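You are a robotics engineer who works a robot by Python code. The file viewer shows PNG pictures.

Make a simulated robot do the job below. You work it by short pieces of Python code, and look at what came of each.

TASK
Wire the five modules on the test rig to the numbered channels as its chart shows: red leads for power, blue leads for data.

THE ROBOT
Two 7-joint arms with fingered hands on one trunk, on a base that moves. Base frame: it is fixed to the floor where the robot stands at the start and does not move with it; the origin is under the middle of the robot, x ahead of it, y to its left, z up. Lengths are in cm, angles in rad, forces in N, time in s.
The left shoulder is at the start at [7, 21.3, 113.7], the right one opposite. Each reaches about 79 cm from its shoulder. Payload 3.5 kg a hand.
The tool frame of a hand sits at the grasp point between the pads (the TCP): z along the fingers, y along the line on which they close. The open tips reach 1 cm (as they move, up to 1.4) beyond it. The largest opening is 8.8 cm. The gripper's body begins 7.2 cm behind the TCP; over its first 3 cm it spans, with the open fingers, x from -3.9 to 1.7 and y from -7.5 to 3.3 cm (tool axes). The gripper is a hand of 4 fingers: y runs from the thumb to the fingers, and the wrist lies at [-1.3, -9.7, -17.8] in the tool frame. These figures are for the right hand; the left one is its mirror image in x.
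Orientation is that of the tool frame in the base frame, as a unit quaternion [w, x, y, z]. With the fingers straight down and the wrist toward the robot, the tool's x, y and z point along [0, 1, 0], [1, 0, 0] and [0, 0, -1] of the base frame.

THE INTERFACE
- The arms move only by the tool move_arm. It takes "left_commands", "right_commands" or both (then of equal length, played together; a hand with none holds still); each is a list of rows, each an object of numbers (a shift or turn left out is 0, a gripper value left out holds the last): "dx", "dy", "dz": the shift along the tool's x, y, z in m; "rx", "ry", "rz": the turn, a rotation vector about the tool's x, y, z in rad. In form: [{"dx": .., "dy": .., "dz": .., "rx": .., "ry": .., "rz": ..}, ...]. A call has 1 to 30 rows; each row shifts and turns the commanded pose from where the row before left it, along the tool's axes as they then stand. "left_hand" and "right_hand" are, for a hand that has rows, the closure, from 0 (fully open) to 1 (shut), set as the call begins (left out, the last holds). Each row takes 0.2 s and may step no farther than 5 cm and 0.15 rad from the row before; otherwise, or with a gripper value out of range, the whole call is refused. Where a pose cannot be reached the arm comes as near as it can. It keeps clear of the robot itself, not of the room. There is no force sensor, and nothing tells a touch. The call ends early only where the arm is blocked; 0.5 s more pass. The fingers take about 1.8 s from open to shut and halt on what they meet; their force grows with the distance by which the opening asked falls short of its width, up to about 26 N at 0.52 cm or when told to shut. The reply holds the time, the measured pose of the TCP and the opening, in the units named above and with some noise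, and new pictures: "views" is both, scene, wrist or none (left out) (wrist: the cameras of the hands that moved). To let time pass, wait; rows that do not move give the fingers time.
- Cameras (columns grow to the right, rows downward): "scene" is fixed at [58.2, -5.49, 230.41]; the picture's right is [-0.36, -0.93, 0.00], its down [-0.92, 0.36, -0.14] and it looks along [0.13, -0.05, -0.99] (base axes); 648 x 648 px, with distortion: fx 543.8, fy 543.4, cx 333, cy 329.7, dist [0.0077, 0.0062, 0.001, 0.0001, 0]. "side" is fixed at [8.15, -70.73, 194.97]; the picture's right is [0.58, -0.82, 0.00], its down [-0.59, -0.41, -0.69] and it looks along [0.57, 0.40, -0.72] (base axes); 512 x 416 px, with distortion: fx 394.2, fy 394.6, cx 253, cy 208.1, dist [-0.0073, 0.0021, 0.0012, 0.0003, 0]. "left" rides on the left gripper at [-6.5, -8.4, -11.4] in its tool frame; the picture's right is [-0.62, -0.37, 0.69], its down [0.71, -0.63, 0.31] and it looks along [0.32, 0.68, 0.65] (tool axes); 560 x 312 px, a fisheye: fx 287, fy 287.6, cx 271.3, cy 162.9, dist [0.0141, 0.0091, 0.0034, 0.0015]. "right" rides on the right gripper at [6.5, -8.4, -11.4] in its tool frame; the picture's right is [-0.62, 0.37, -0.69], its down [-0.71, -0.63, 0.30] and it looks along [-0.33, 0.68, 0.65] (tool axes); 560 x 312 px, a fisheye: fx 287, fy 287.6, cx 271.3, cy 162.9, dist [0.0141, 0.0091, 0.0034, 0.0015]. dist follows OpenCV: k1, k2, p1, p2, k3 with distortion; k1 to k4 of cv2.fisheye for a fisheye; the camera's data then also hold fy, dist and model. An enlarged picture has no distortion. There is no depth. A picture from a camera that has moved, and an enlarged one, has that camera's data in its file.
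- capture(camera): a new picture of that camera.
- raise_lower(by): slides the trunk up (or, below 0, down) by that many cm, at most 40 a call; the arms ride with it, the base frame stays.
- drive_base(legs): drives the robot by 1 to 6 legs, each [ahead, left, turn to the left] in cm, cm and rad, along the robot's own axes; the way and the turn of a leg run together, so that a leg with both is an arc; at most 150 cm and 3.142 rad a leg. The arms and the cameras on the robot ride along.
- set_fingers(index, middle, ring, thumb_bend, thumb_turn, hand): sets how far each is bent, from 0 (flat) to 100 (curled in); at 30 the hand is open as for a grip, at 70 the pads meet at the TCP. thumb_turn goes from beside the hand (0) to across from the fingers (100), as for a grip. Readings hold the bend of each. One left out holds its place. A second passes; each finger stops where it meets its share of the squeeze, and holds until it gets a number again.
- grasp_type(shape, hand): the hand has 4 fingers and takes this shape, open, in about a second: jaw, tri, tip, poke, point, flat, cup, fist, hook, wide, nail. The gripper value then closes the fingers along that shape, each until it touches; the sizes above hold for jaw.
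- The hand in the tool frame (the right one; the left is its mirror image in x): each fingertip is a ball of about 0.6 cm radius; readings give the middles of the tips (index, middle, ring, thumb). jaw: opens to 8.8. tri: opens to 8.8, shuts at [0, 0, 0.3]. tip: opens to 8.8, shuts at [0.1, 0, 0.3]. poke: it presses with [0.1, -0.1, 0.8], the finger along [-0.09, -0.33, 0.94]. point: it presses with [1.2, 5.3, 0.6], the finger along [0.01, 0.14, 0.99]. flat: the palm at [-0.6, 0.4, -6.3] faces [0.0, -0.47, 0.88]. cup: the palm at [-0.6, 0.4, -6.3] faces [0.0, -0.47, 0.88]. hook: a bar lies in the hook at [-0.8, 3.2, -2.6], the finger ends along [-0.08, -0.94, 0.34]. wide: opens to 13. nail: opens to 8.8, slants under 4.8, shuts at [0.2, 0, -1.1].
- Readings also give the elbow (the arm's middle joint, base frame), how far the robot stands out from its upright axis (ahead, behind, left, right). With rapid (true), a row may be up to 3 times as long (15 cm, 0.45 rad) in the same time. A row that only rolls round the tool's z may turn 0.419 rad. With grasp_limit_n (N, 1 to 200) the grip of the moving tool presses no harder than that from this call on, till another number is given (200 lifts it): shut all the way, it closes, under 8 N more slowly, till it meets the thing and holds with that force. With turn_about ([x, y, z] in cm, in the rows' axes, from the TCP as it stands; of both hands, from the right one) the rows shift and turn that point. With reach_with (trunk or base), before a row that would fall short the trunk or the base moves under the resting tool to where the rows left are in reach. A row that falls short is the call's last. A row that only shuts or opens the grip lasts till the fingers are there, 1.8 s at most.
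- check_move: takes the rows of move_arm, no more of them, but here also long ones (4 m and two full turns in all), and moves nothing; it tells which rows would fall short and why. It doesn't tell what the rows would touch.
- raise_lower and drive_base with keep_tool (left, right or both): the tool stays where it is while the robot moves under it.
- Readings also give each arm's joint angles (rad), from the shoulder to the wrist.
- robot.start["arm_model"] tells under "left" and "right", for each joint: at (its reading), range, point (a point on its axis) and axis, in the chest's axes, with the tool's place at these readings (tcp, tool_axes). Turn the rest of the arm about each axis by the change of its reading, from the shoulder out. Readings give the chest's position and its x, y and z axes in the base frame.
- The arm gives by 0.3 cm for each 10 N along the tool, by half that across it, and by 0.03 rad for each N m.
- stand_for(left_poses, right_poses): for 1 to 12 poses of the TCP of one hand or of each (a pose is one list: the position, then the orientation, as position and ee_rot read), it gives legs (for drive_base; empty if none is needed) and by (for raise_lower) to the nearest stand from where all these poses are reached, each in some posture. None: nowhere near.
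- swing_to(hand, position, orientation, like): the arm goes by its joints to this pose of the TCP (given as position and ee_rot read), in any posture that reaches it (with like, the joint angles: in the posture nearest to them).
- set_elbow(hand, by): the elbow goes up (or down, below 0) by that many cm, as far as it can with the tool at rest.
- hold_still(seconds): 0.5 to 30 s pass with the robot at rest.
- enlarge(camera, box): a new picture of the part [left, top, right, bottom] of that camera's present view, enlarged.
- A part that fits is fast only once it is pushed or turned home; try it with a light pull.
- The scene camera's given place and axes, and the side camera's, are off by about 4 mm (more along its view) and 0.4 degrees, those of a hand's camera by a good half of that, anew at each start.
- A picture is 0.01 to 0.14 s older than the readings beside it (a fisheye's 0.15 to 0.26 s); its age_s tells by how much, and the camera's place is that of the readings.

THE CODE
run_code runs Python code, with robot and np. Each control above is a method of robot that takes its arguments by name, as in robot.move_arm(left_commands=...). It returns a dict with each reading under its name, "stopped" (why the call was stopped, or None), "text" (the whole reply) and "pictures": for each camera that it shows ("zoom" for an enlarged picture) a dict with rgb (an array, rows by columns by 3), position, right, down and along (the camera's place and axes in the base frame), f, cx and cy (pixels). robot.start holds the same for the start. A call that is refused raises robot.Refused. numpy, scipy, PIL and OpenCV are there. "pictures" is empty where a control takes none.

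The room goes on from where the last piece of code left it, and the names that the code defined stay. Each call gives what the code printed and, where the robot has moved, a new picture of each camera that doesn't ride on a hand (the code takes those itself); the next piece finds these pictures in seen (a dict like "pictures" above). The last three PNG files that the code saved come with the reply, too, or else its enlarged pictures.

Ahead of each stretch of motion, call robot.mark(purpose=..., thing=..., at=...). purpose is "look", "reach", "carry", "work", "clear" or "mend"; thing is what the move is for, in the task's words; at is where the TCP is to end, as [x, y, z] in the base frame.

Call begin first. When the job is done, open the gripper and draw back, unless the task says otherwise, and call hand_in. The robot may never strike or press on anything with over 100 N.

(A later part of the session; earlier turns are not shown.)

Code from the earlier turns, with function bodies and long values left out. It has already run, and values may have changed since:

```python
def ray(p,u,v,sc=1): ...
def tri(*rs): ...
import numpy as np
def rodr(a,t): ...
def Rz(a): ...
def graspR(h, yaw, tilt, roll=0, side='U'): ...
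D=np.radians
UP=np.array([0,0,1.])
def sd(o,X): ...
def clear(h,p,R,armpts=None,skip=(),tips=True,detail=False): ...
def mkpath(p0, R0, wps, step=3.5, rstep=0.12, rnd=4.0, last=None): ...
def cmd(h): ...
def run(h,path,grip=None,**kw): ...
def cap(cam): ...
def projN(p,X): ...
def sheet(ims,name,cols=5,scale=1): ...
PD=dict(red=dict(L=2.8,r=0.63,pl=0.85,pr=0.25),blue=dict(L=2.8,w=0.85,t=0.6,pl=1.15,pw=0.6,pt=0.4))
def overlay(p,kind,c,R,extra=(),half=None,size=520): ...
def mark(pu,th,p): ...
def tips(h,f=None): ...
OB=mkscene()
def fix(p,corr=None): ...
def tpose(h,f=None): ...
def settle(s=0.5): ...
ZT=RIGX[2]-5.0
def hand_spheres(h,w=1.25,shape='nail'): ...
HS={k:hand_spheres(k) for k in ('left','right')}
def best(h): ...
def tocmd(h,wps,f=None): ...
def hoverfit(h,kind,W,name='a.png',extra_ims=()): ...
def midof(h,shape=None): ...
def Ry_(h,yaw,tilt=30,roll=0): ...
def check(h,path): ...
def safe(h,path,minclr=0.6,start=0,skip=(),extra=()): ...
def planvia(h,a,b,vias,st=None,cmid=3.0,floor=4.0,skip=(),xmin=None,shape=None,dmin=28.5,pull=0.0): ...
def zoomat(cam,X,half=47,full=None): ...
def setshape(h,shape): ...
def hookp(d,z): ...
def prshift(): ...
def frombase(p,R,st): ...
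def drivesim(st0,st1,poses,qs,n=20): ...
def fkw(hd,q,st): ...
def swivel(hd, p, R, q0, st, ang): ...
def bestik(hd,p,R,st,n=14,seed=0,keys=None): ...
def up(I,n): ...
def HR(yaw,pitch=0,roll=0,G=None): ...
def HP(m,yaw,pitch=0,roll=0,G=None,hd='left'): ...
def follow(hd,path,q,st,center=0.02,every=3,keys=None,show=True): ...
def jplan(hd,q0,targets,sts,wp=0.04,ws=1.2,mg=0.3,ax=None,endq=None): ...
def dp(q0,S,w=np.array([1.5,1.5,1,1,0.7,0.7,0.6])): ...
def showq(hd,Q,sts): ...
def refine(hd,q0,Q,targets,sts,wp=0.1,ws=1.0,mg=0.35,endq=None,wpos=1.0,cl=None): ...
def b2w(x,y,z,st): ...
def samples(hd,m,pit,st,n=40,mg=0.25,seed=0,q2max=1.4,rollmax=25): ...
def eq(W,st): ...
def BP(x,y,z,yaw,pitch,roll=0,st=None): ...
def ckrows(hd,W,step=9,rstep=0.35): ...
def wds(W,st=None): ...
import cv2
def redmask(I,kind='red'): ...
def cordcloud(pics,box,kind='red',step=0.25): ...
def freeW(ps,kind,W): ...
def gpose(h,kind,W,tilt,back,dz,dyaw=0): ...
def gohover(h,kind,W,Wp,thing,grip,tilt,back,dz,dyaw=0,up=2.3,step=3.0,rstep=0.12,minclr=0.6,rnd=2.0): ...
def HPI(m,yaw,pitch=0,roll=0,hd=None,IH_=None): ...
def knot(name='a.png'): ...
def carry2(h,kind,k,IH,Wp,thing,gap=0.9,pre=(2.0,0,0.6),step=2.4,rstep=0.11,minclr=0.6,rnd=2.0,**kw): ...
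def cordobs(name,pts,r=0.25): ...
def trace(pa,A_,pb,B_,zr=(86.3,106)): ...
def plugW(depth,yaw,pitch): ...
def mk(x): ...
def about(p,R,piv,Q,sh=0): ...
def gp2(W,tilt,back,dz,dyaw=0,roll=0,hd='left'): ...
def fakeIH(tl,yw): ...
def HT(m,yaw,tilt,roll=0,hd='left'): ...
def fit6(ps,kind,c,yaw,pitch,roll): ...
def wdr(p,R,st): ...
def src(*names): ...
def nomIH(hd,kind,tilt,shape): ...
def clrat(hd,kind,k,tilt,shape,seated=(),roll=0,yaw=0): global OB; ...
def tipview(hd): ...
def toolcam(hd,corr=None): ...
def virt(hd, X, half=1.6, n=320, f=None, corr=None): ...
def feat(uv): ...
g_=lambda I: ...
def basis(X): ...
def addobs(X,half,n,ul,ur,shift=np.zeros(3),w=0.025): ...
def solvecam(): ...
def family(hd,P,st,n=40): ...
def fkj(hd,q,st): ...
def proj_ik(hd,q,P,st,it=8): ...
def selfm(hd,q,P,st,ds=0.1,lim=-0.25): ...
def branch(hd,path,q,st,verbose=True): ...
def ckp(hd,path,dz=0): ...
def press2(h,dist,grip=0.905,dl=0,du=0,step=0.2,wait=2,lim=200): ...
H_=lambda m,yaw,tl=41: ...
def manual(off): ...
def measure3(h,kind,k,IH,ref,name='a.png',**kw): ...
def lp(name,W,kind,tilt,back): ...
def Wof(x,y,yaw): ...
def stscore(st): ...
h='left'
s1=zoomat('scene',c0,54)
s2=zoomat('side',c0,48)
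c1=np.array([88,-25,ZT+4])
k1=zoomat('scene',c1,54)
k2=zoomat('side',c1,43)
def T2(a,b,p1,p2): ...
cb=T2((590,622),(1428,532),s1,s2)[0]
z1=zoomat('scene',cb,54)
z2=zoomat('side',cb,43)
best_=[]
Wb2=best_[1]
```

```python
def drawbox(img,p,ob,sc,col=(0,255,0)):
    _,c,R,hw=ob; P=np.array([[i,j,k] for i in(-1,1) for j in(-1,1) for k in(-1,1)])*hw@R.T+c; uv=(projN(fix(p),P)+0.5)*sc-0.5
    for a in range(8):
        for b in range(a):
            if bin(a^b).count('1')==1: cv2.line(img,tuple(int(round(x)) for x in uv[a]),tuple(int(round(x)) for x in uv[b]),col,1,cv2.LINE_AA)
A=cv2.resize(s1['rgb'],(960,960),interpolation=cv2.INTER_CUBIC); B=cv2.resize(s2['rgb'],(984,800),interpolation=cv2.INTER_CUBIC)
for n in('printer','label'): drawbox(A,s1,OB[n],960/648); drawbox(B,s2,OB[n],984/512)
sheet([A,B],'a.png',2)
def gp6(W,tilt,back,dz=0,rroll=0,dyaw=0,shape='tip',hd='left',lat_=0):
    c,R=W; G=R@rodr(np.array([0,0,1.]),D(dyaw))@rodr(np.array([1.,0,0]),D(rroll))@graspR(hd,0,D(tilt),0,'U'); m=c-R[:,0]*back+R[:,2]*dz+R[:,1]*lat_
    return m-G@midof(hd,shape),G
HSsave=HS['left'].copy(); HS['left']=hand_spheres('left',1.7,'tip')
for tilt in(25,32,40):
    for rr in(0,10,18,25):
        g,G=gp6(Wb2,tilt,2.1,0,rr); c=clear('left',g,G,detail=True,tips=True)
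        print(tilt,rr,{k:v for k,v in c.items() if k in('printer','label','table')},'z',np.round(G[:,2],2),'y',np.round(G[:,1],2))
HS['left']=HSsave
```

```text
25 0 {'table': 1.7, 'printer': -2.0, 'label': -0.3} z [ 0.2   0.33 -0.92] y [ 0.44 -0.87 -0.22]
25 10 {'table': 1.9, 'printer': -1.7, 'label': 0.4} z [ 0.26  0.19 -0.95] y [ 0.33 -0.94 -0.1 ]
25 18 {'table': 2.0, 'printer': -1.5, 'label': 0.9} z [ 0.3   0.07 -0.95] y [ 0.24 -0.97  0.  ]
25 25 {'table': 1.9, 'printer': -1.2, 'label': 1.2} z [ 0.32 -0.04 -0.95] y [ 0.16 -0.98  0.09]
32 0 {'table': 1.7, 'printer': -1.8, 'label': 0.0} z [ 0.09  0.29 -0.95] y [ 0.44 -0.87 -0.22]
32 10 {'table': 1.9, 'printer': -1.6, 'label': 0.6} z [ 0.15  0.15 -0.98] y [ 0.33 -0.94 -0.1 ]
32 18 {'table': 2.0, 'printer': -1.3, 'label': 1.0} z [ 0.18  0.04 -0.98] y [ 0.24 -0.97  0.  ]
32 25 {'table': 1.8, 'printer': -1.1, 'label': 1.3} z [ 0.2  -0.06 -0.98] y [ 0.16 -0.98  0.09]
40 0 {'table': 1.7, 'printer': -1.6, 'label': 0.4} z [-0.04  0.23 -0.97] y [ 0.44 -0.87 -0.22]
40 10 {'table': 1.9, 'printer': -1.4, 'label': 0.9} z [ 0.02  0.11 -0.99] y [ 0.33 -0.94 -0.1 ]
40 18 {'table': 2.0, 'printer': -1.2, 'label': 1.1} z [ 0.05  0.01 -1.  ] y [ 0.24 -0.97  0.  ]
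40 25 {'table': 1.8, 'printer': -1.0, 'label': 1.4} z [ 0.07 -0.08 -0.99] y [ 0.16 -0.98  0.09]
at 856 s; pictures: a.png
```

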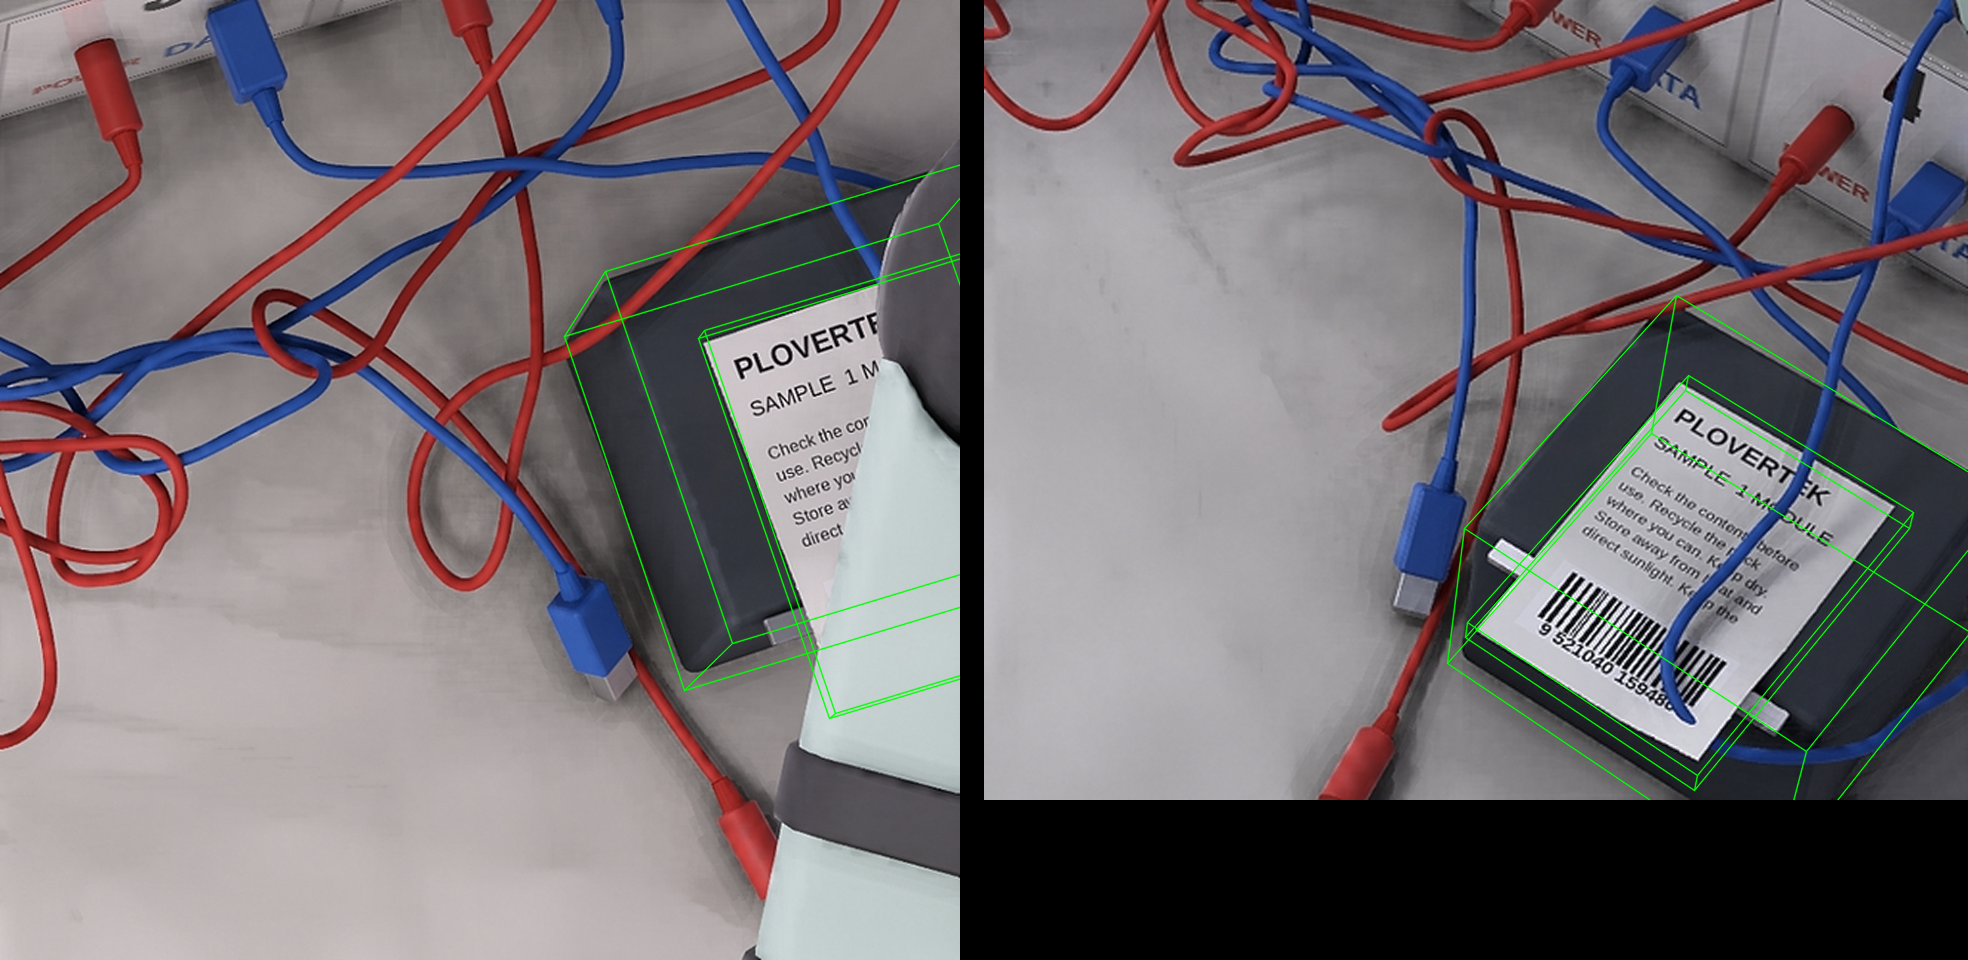

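```python
def match3(pa,pb,p1,p2,sc1=960/648,sc2=984/512,ox=984):
    pb=np.array(pb,float); Q=np.vstack([np.linspace(a,b,25,endpoint=False) for a,b in zip(pb[:-1],pb[1:])]+[pb[-1:]])
    rb=[ray(fix(p2),q[0]-ox,q[1],sc=sc2) for q in Q]; out=[]; j0=0
    for a in pa:
        ra=ray(fix(p1),*a,sc=sc1); res=[tri(ra,r) for r in rb]; e=np.array([r[1][0] for r in res]); e[:j0]=9; j=int(np.argmin(e)); j0=max(0,j-3); out.append(res[j][0]); print(a,np.round(res[j][0],1),e[j])
    return np.array(out)
print('R5 upper'); r5u=match3([(860,50),(790,150),(700,240),(620,320),(560,352),(470,385),(420,460)],[(1968,228),(1800,272),(1650,315),(1560,333),(1450,385),(1390,422)],s1,s2)
print('R5 lower'); r5l=match3([(490,80),(520,190),(535,300),(525,430),(500,550)],[(1790,185),(1730,250),(1600,312),(1500,362),(1400,428)],s1,s2)
print('B2 free'); b2f=match3([(150,350),(250,335),(345,360),(440,424),(510,495),(563,563)],[(1300,72),(1370,85),(1440,140),(1470,200),(1470,330),(1460,420),(1449,462)],s1,s2)
print('R3 free'); r3f=match3([(290,295),(380,370),(450,425),(540,520),(650,695),(715,775)],[(1455,113),(1490,150),(1515,260),(1515,380),(1490,480),(1445,600),(1400,700)],s1,s2)
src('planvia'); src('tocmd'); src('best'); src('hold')
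```

```text
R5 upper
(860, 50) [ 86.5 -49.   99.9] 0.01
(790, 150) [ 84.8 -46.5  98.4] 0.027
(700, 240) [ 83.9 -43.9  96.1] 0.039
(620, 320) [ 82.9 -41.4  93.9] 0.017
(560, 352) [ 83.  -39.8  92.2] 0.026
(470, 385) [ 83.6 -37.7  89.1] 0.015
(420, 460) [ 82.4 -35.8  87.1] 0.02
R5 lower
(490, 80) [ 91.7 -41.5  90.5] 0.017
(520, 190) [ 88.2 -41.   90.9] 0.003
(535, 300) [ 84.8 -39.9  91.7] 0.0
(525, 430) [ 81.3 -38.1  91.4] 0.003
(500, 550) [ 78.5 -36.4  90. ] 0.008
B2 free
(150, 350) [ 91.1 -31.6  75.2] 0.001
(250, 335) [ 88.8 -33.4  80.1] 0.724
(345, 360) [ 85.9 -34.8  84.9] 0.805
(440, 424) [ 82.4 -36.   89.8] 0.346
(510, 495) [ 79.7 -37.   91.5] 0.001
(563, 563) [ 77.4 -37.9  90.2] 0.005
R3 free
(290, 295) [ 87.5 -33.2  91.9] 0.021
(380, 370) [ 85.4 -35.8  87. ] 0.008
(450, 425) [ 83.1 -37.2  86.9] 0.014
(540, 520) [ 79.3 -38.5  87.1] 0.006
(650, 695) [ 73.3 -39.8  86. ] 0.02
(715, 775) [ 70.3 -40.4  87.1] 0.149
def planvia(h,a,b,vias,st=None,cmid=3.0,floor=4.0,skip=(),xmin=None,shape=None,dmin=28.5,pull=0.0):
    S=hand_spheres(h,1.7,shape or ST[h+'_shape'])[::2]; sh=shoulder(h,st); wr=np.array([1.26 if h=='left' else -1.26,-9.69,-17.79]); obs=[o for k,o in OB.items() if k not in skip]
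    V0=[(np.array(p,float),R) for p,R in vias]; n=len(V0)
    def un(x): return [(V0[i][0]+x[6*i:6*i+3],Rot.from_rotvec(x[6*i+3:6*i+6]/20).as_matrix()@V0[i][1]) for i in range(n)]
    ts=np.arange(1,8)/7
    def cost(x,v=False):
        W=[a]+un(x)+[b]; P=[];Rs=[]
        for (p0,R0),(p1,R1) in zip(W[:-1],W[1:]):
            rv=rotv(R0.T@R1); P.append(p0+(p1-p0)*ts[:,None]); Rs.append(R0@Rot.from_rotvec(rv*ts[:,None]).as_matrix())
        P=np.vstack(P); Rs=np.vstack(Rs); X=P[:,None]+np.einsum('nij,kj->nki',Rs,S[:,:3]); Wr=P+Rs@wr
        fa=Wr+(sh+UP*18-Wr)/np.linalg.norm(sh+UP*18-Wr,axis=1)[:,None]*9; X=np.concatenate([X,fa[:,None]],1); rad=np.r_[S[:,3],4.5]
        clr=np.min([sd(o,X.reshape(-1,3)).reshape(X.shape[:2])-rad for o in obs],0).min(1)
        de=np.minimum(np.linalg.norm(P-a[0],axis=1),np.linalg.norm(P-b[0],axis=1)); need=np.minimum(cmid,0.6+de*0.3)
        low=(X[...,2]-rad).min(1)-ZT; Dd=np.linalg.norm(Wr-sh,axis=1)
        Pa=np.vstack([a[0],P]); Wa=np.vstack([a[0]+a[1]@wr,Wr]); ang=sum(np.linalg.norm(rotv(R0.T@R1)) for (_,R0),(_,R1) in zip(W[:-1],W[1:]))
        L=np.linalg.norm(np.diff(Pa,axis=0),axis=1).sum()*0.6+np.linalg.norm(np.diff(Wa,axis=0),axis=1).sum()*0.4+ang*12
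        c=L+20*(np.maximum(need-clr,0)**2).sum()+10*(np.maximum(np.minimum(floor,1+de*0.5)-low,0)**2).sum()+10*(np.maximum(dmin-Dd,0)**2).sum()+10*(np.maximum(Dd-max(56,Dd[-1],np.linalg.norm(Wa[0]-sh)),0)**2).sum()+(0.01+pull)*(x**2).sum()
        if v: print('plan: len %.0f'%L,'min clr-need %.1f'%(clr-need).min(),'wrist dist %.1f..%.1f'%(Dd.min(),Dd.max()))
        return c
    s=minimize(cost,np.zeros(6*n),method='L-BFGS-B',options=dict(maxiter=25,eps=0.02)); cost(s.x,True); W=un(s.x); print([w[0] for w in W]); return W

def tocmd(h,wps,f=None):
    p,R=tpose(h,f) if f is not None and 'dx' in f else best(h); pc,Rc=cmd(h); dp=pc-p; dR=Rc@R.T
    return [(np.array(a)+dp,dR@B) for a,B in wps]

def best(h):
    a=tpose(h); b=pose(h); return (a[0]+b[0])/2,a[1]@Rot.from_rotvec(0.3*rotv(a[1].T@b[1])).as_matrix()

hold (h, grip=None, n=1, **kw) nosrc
at 856 s; pictures: none, as the robot has not moved
```

```python
cordobs('R5u',[[90.3,-52.1,102.4],[88,-51,101.3]]+r5u.tolist())
cordobs('R5l',r5l.tolist()+[[77.9,-35.3,88.9],[79.5,-34.5,87.6],[82.4,-35.8,87.1]])
for kk in [x for x in OB if x.startswith('cordR5_') or x.startswith('cordR3_') or x.startswith('cordR4_')]: OB.pop(kk)
cordobs('R3c',[[88.3,-38,92.5],[85.5,-34.5,93.4],[84.9,-32.8,93.6],[86.5,-31.8,94],[87.5,-33.2,91.9]])
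def open_spheres(h='left'):
    S=hand_spheres(h,1.7,'tip'); n=13  # index chain has 12 spheres, thumb 16
    S2=[]
    def chain(ps,rs,n=3):
        for (a,b,ra,rb) in zip(ps[:-1],ps[1:],rs[:-1],rs[1:]):
            for t in np.linspace(0,1,n+1): S2.append([*(np.array(a)*(1-t)+np.array(b)*t),ra*(1-t)+rb*t])
    chain([(-0.3,4.9,0.2),(-0.4,4.85,-1.2),(-0.5,4.2,-3.3),(-0.7,2.3,-5.7)],[.6,.65,.7,.85])
    chain([(0,-5,0.1),(-0.2,-4.9,-1.6),(-0.4,-4.5,-4.0),(-0.6,-3.3,-5.7),(-0.5,-2.6,-7.5)],[.6,.8,.9,1.4,1.3])
    return np.vstack([np.array(S2),S[28:]])
SO=open_spheres()
c_,R_=Wb2; pin=c_-R_[:,0]*2.25
Gs=HR(-167,0,2,G=Ry_('left',0,0)); print('z',Gs[:,2],'y',Gs[:,1])
itip=pin+Gs[:,1]*1.56+UP*(-0.15)
gs=itip-Gs@np.array([-0.3,4.9,0.2]); print('pinch pt',pin,'index tip',itip,'TCP',gs)
HS['left']=SO
for up_ in(0,1,2,3,4,6): print(up_,clear('left',gs+UP*up_,Gs,detail=True))
# index against plug
Pb=('b',c_-R_[:,0]*PD['blue']['L']/2,R_,np.array([PD['blue']['L']/2,.79,.59]))
for up_ in(0,0.3,0.6,1,1.5,2): X=gs+UP*up_+SO[:12,:3]@Gs.T; print(up_,'index-plug',np.round((sd(Pb,X)-SO[:12,3]).min(),2),'index-printer',np.round((sd(OB['printer'],X)-SO[:12,3]).min(),2))
print(wds([(gs,Gs),(gs+UP*4,Gs),(gs+UP*8,Gs)]))
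```

```text
z [ 0.01 -0.03 -1.  ] y [ 0.22 -0.97  0.03]
pinch pt [ 76.26 -38.19  88.85] index tip [ 76.61 -39.71  88.76] TCP [ 75.8  -34.87  88.78]
0 {'table': 1.8, 'printer': 0.7, 'label': 3.5, 'cordR5u_4': 5.7, 'cordR5u_5': 4.6, 'cordR5u_6': 4.5, 'cordR5u_7': 4.9, 'cordR5l_2': 2.6, 'cordR5l_3': 1.0, 'cordR5l_4': 1.1, 'cordR5l_5': 2.1, 'cordR5l_6': 3.8, 'cordR3c_0': 5.6, 'cordR3c_1': 5.4, 'cordR3c_2': 5.6}
1 {'table': 2.8, 'printer': 0.7, 'label': 3.2, 'cordR5u_4': 5.8, 'cordR5u_5': 4.7, 'cordR5u_6': 4.7, 'cordR5u_7': 5.5, 'cordR5l_2': 2.9, 'cordR5l_3': 1.9, 'cordR5l_4': 1.9, 'cordR5l_5': 3.0, 'cordR5l_6': 4.8, 'cordR3c_0': 5.8, 'cordR3c_1': 5.7, 'cordR3c_2': 5.9}
2 {'table': 3.8, 'printer': 0.7, 'label': 2.9, 'cordR5u_4': 5.8, 'cordR5u_5': 5.0, 'cordR5u_6': 5.0, 'cordR5l_2': 3.4, 'cordR5l_3': 2.8, 'cordR5l_4': 2.9, 'cordR5l_5': 4.0, 'cordR5l_6': 5.7, 'cordR3c_1': 5.9}
3 {'table': 4.8, 'printer': 0.7, 'label': 2.8, 'cordR5u_4': 5.8, 'cordR5u_5': 5.3, 'cordR5u_6': 5.4, 'cordR5l_2': 4.1, 'cordR5l_3': 3.2, 'cordR5l_4': 3.4, 'cordR5l_5': 4.6}
4 {'table': 5.8, 'printer': 0.7, 'label': 2.8, 'cordR5u_4': 5.7, 'cordR5u_5': 5.5, 'cordR5u_6': 5.5, 'cordR5l_2': 4.3, 'cordR5l_3': 3.6, 'cordR5l_4': 3.9, 'cordR5l_5': 5.2}
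6 {'printer': 1.2, 'label': 2.9, 'cordR5u_4': 5.7, 'cordR5u_5': 5.7, 'cordR5l_2': 5.1, 'cordR5l_3': 4.8, 'cordR5l_4': 5.3}
0 index-plug -0.02 index-printer 0.71
0.3 index-plug 0.01 index-printer 0.71
0.6 index-plug 0.03 index-printer 0.71
1 index-plug 0.13 index-printer 0.71
1.5 index-plug 0.46 index-printer 0.71
2 index-plug 0.89 index-printer 0.71
[34.0, 32.0, 30.0]
at 856 s; pictures: none, as the robot has not moved
```

```python
gs2=gs+Gs[:,1]*0.25
a=best(h); b=(gs2+UP*3.2,Gs)
v0=(a[0]+np.array([-3.0,0.5,2.2]),a[1])
vias=[HT([84,-46,106],-55,15,-8),HT([80,-40.5,102],-120,6,0),(gs2+UP*7.5+np.array([1,-0.5,0]),Rz(D(8))@Gs)]
Wp=planvia(h,v0,b,vias,shape='tip',cmid=2.5)
HS['left']=SO
path=mkpath(*cmd(h),tocmd(h,[v0]+Wp+[b]),step=3.0,rstep=0.14,rnd=2.0); print(len(path))
print(wds(path)); 
try: safe(h,path,minclr=0.4,extra=tocmd(h,[(gs2,Gs)]))
except Exception as e: print(e)
for i in range(0,len(path),2): print(i,np.round(path[i][0],1),{k:v for k,v in clear(h,*path[i],detail=True).items() if v<2.5})
```

```text
plan: len 66 min clr-need -0.0 wrist dist 29.3..43.5
[array([ 83.59, -44.7 , 105.17]), array([ 80.56, -40.86, 100.11]), array([ 77.22, -37.11,  94.65])]
24
[47.0, 44.0, 43.0, 41.0, 39.0, 37.0, 36.0, 34.0, 33.0, 32.0, 31.0, 30.0, 30.0, 30.0, 29.0, 29.0, 29.0, 30.0, 30.0, 30.0, 31.0, 32.0, 32.0, 33.0]
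left 24 rows; worst clr (0.7, 'printer', 22) min margin 0.23 max err 0.00 q [ 1.83  1.63  0.71  2.16  0.39  0.13 -1.94] elbow [ 67.02  -2.05 125.62]
every row is in reach
0 [ 89.9 -52.4 104.9] {'plugDd': 1.5, 'cordB5b_0': 1.4}
2 [ 87.2 -50.4 105.9] {'cordB5b_0': 1.1}
4 [ 85.9 -48.3 105.5] {'cordB5b_0': 1.3}
6 [ 84.6 -46.1 105.1] {'cordR2_0': 2.4, 'cordR2_1': 2.4, 'cordB5b_0': 2.3}
8 [ 83.5 -44.4 104.5] {'cordR2_0': 2.1, 'cordR2_1': 2.1}
10 [ 82.8 -43.5 103.3] {'cordR2_0': 2.3, 'cordR2_1': 2.2, 'cordB5b_0': 2.3}
12 [ 82.  -42.6 102.1] {'cordB5b_0': 1.9, 'cordB5b_1': 2.0}
14 [ 81.3 -41.7 100.9] {'cordB5b_0': 1.6, 'cordB5b_1': 1.6}
16 [ 80.5 -40.7  99.6] {'cordB5b_0': 1.9, 'cordB5b_1': 1.6, 'cordR5u_2': 2.3, 'cordR5u_3': 1.8}
18 [ 79.2 -39.2  97.4] {'cordR5u_3': 1.2, 'cordR5u_4': 1.2}
20 [ 77.9 -37.7  95.2] {'printer': 1.1, 'label': 1.3, 'cordR5u_4': 2.4}
22 [ 76.4 -35.7  92.4] {'printer': 0.0, 'label': 2.1}
at 856 s; pictures: scene, side
```

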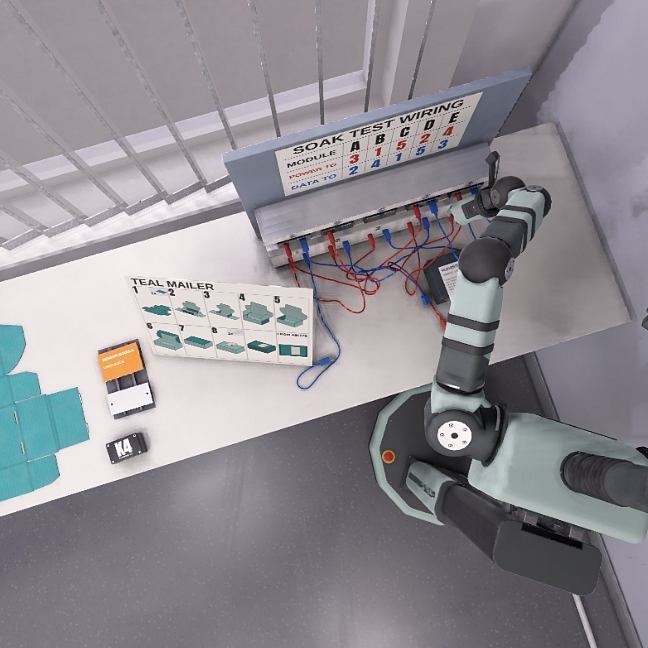

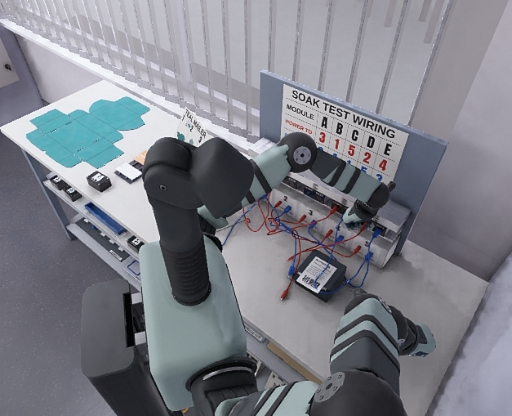

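```python
v0=(a[0]+np.array([-3.0,0.3,3.0]),a[1])
Wq=[v0,(Wp[0][0]+np.array([0,0,1.6]),Wp[0][1]),(Wp[1][0]+np.array([0,0.6,2.0]),Wp[1][1]),(gs2+UP*8.0-Gs[:,1]*0.6+np.array([0.8,0,0]),Rz(D(4))@Gs),(gs2+UP*3.4-Gs[:,1]*0.4,Gs)]
path=mkpath(*cmd(h),tocmd(h,Wq),step=3.0,rstep=0.14,rnd=2.0); print(len(path),wds(path))
cl=[min(clear(h,*p_,detail=True).items(),key=lambda t:t[1]) for p_ in path]; print(cl)
safe(h,path,minclr=0.4,extra=tocmd(h,[(gs2,Gs)]))
if min(c[1] for c in cl)>0.45 and min(wds(path))>=27:
    mark('reach','loose blue plug of the lead from 4 DATA',gs2); run(h,path,grip=0.0); settle()
    setshape(h,'tip'); HS['left']=SO
    full=cap(h); print(tips(h,full)); print(tpose(h,full))
    sheet([cv2.resize(full['rgb'],(1120,624),interpolation=cv2.INTER_CUBIC),zoomat('side',c_,43)['rgb']],'b.png',1)
```

```text
25 [47.0, 45.0, 43.0, 41.0, 39.0, 37.0, 36.0, 34.0, 33.0, 32.0, 31.0, 30.0, 29.0, 29.0, 29.0, 29.0, 29.0, 29.0, 29.0, 29.0, 29.0, 30.0, 31.0, 32.0, 33.0]
[('plugDd', 1.5), ('cordB5b_0', 2.3), ('cordB5b_0', 2.1), ('cordB5b_0', 2.2), ('cordB5b_0', 2.3), ('cordB5b_0', 2.7), ('cordB5b_0', 3.2), ('cordR2_0', 3.2), ('cordR2_0', 3.1), ('cordR2_0', 2.9), ('cordR2_0', 2.8), ('cordR2_0', 2.8), ('cordB5b_0', 2.6), ('cordB5b_0', 2.3), ('cordB5b_0', 2.1), ('cordB5b_0', 2.0), ('cordB5b_1', 2.1), ('cordB5b_1', 2.7), ('cordB5b_1', 3.4), ('cordR5u_3', 3.7), ('printer', 4.0), ('printer', 3.2), ('printer', 1.5), ('printer', 0.9), ('printer', 0.9)]
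left 25 rows; worst clr (1.15, 'printer', 24) min margin 0.20 max err 0.00 q [ 1.81  1.65  0.74  2.17  0.41  0.12 -1.95] elbow [ 66.53  -1.65 125.53]
every row is in reach
left t=862.2 at [ 75.75 -34.56  91.93] err [-0.13  0.16  0.05] rot err deg [ 0.05  0.19 -0.2 ] open 8.23
[array([ 76.85, -39.31,  91.92]), array([ 74.51, -29.8 ,  91.69])]
(array([ 75.74, -34.6 ,  91.96]), array([[ 0.97,  0.22,  0.01],
       [ 0.22, -0.97, -0.04],
       [-0.  ,  0.04, -1.  ]]))
at 864 s; pictures: scene, side, b.png
```

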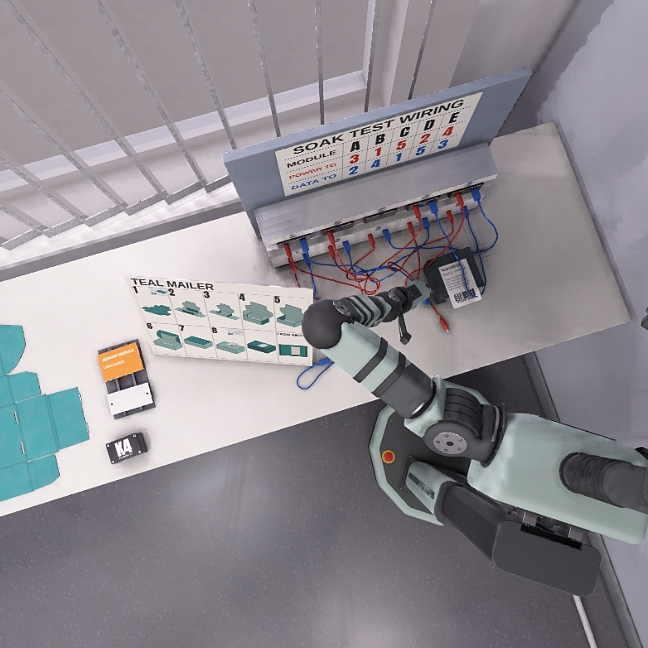

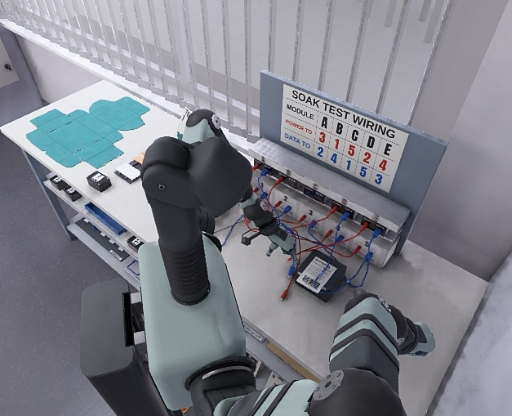

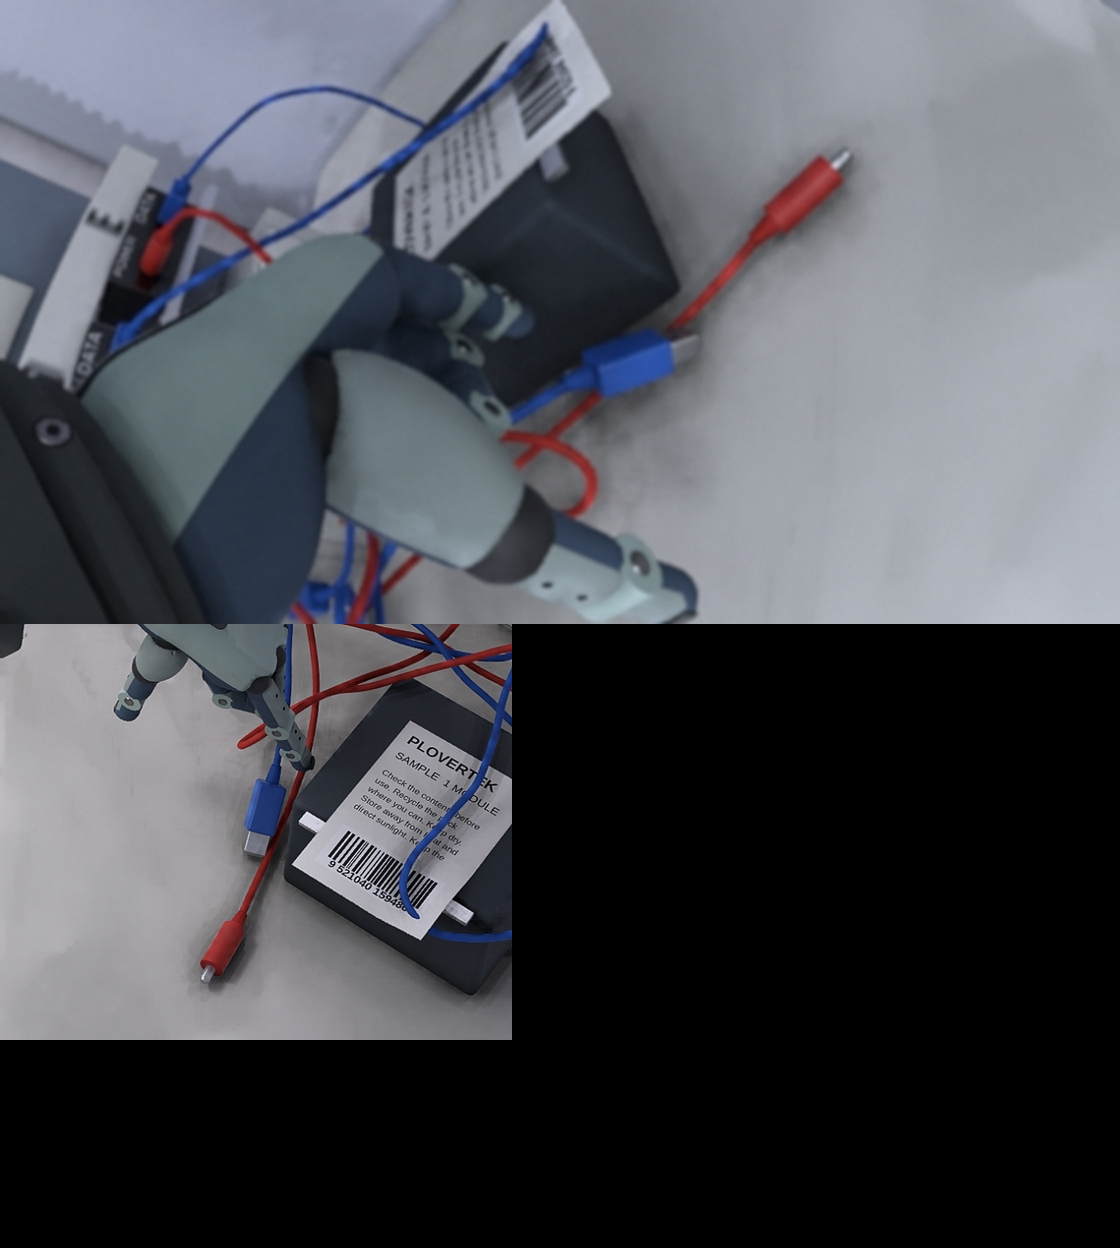

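```python
W2,full=hoverfit(h,'blue',Wb2,extra_ims=[zoomat('scene',Wb2[0],54)['rgb']])
ti=tips(h,full); pt,Rt=tpose(h,full); print('index',ti[0],'in tool',Rt.T@(ti[0]-pt),Rt.T@(ti[1]-pt)); print('target index',itip+Gs[:,1]*0.25)
```

```text
fit n [82] med|r| 0.004 inl 1.00
camera shift [ 0.02 -0.19  0.05] prior [-0.    0.02 -0.02] dyaw -0.5 tips in plug frame [array([-4.57,  0.71,  2.42]), array([-4.42, -8.57, -0.71])]
index [ 76.87 -39.51  91.96] in tool [0.02 4.84 0.22] [-0.12 -4.96  0.09]
target index [ 76.66 -39.96  88.76]
at 864 s; pictures: a.png
```

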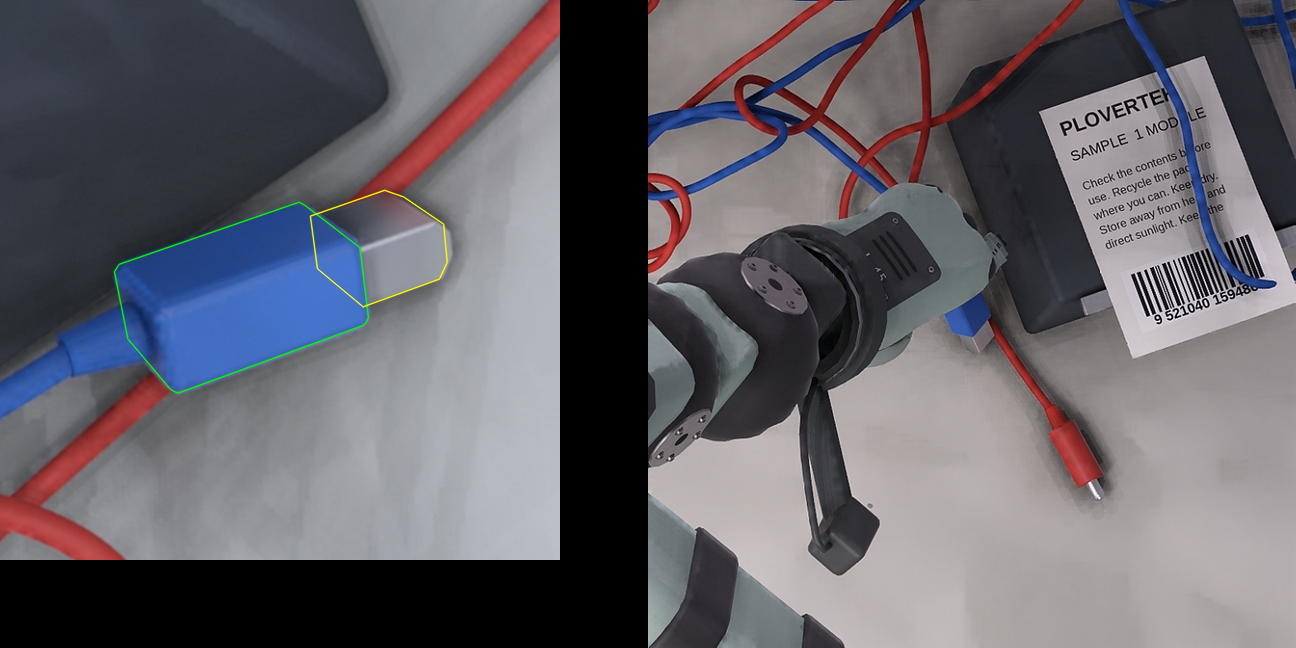

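```python
it=np.array([76.5,-39.95,88.2]); g1=it-Gs@np.array([0.02,4.84,0.22]); print(clear(h,g1,Gs,detail=True))
wps=tocmd(h,[(g1+UP*2.0,Gs),(g1,Gs)],full); path=mkpath(*cmd(h),wps[:1],step=1.0)+mkpath(*wps[0],wps[1:],step=0.8)
t=check(h,path); print(t)
if 'every row' in t:
    mark('reach','loose blue plug of the lead from 4 DATA',g1); run(h,path); settle()
    f2=cap(h); f2['dx']=full['dx']; print(tips(h,f2))
    sheet([overlay(zoomat(h,c_,58,f2),'blue',*W2,size=560,half=3.6),zoomat('side',c_,43)['rgb']],'a.png',2)
```

```text
{'table': 1.2, 'printer': 0.3, 'label': 3.3, 'cordR5u_4': 5.6, 'cordR5u_5': 4.7, 'cordR5u_6': 4.6, 'cordR5u_7': 4.8, 'cordR5l_2': 2.7, 'cordR5l_3': 0.6, 'cordR5l_4': 0.8, 'cordR5l_5': 1.8, 'cordR5l_6': 3.4, 'cordR3c_0': 6.0, 'cordR3c_1': 5.8, 'cordR3c_2': 5.9}
every row is in reach
left t=865.1 at [ 75.49 -35.06  88.23] err [-0.02  0.1   0.11] rot err deg [ 0.07  0.09 -0.2 ] open 8.24
[array([ 76.6 , -39.95,  88.27]), array([ 74.25, -30.44,  88.04])]
at 866 s; pictures: scene, side, a.png
```

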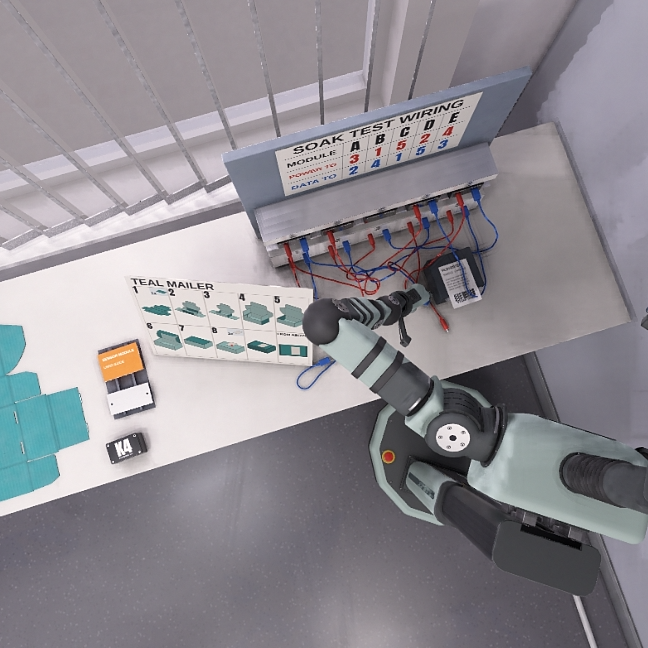

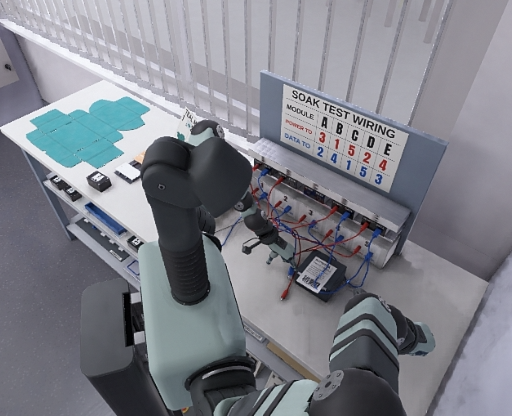

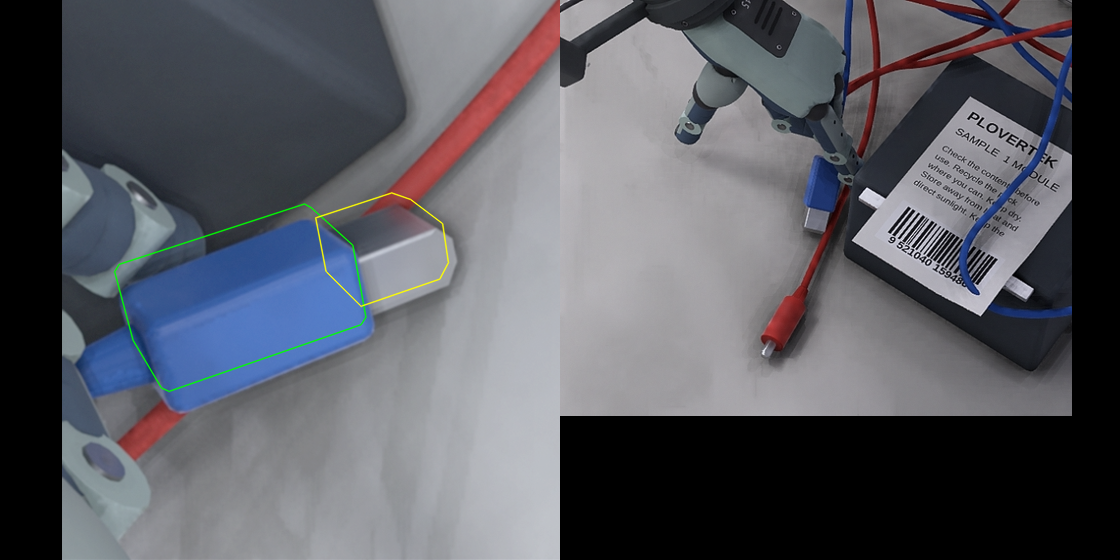

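```python
p0,R0=cmd(h); mark('work','slide the blue plug out from the printer with the fingertip',p0-Gs[:,1]*0.3)
run(h,[(p0-Gs[:,1]*0.3*t_,R0) for t_ in np.linspace(0,1,7)],grip=0.735,grasp_limit_n=5); settle()
f2=cap(h); f2['dx']=full['dx']; ti=tips(h,f2); print(ti); m_=(ti[0]+ti[1])/2
pz=zoomat(h,m_,58,f2); pz['dx']=f2['dx']; z1=zoomat('scene',m_,54); z2=zoomat('side',m_,43)
sheet([pz['rgb'],z1['rgb'],z2['rgb']],'a.png',3)
```

```text
left t=869.0 at [ 75.35 -34.77  88.29] err [-0.09  0.1   0.18] rot err deg [ 0.07  0.09 -0.2 ] open 2.16
[array([ 75.95, -36.84,  88.11]), array([ 75.13, -33.29,  87.99])]
at 869 s; pictures: scene, side, a.png
```

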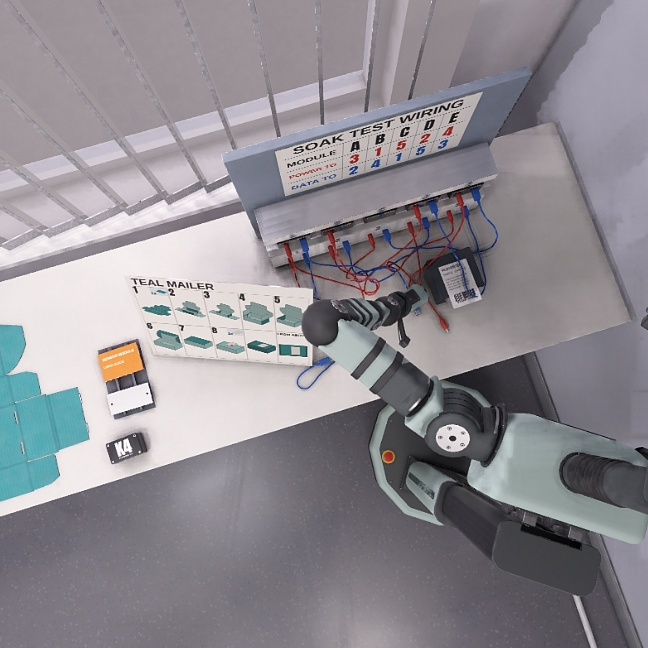

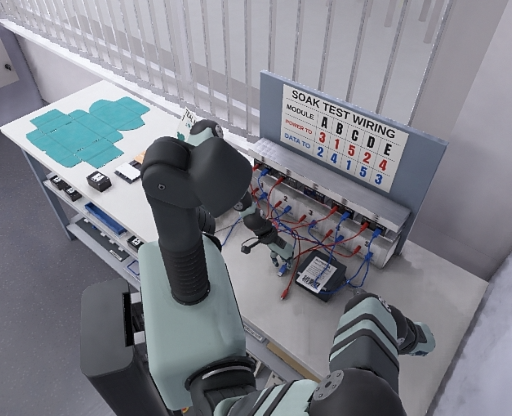

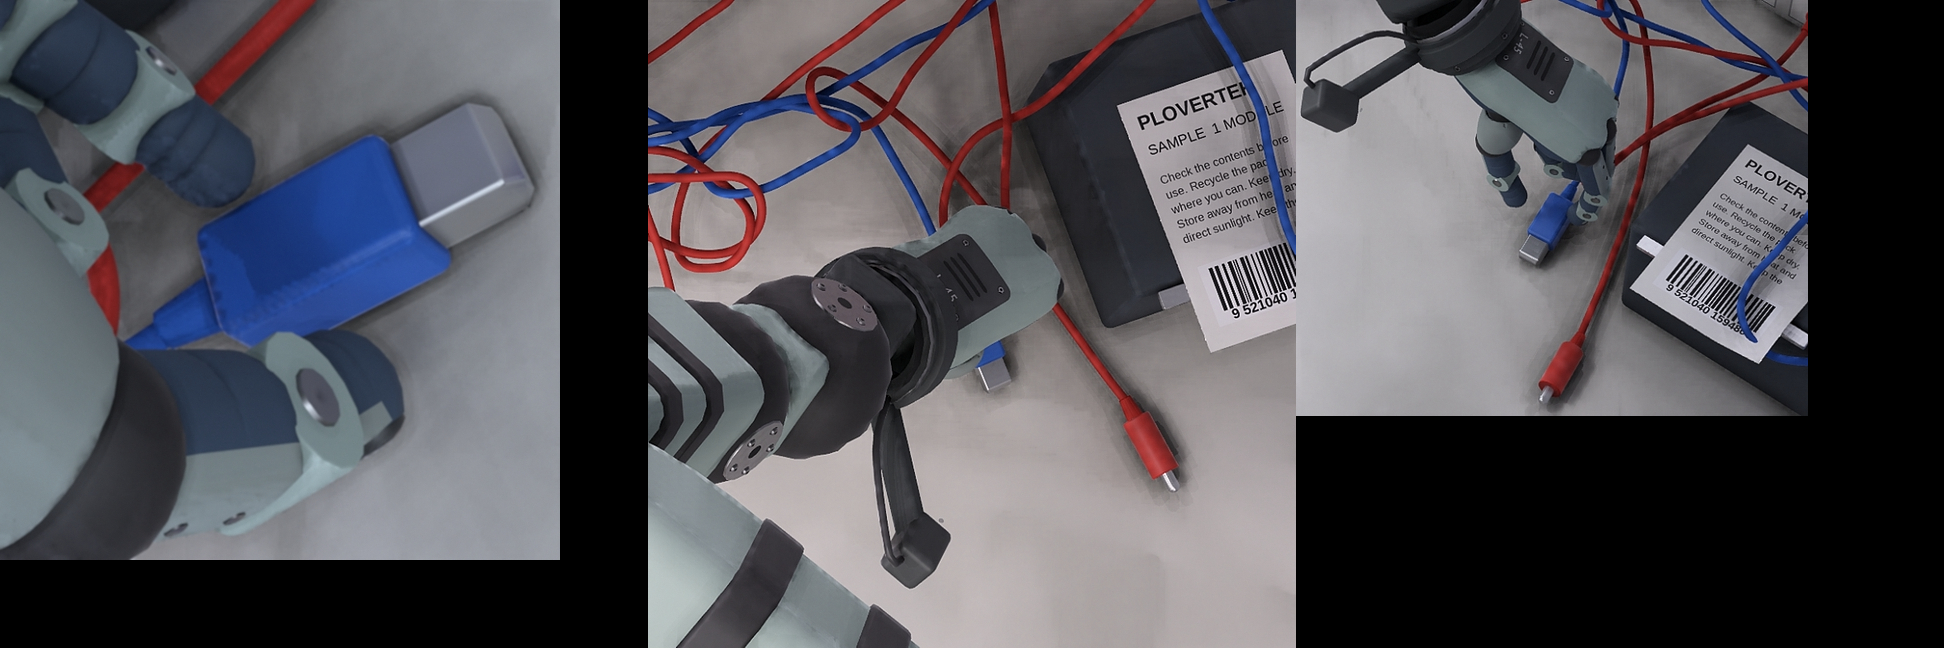

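```python
res=[]
for c0_,y0,pi0,r0 in [((75.2,-35.3,87.0),-175,-10,0),((75.2,-35.3,87.3),-170,-20,0)]:
    res.append(fit6([z1,z2],'blue',np.array(c0_),y0,pi0,r0)); res.append(fit6([z1,z2,pz],'blue',np.array(c0_),y0,pi0,r0))
sheet([overlay(p,'blue',*W_,size=480,half=3.2) for W_ in res[:2] for p in (pz,z1,z2)],'a.png',3)
```

```text
fit n [22, 52] med|r| 0.011 inl 0.95
[ 75.31 -35.38  87.27] [-182.   -27.    -3.9]
Traceback (most recent call last):
  File "code414", line 3, in <module>
    res.append(fit6([z1,z2],'blue',np.array(c0_),y0,pi0,r0)); res.append(fit6([z1,z2,pz],'blue',np.array(c0_),y0,pi0,r0))
                                                                         ~~~~^^^^^^^^^^^^^^^^^^^^^^^^^^^^^^^^^^^^^^^^^^^
  File "code272", line 7, in fit6
    x0=np.r_[c,D(yaw),D(pitch),D(roll),0]; x=fitplug(ps,kind,mk,x0,lambda x:np.r_[(x[:3]-x0[:3])/1.0,(x[3:6]-x0[3:6])/0.6,x[6]/0.015],bias=6); print(np.round(x[:3],2),np.round(np.degrees(x[3:6]),1)); return mk(x)
                                             ~~~~~~~^^^^^^^^^^^^^^^^^^^^^^^^^^^^^^^^^^^^^^^^^^^^^^^^^^^^^^^^^^^^^^^^^^^^^^^^^^^^^^^^^^^^^^^^^
  File "code52", line 26, in fitplug
    if not E or E[0][0]['cam']!=ps[0]['cam']: raise RuntimeError('plug not found')
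                                              ^^^^^^^^^^^^^^^^^^^^^^^^^^^^^^^^^^^^
RuntimeError: plug not found
at 869 s; pictures: none, as the robot has not moved
```

```python
Wa=res[0]
Wc=fit6([pz,z2,z1],'blue',np.array([75.31,-35.38,87.27]),-182,-27,-3.9)
sheet([overlay(p,'blue',*W_,size=480,half=3.2,extra=ti) for W_ in (Wa,Wc) for p in (pz,z1,z2)],'a.png',3)
```

```text
fit n [69, 49] med|r| 0.005 inl 0.78
[ 75.48 -35.37  87.28] [-177.9  -12.3   -3.1]
at 869 s; pictures: a.png
```

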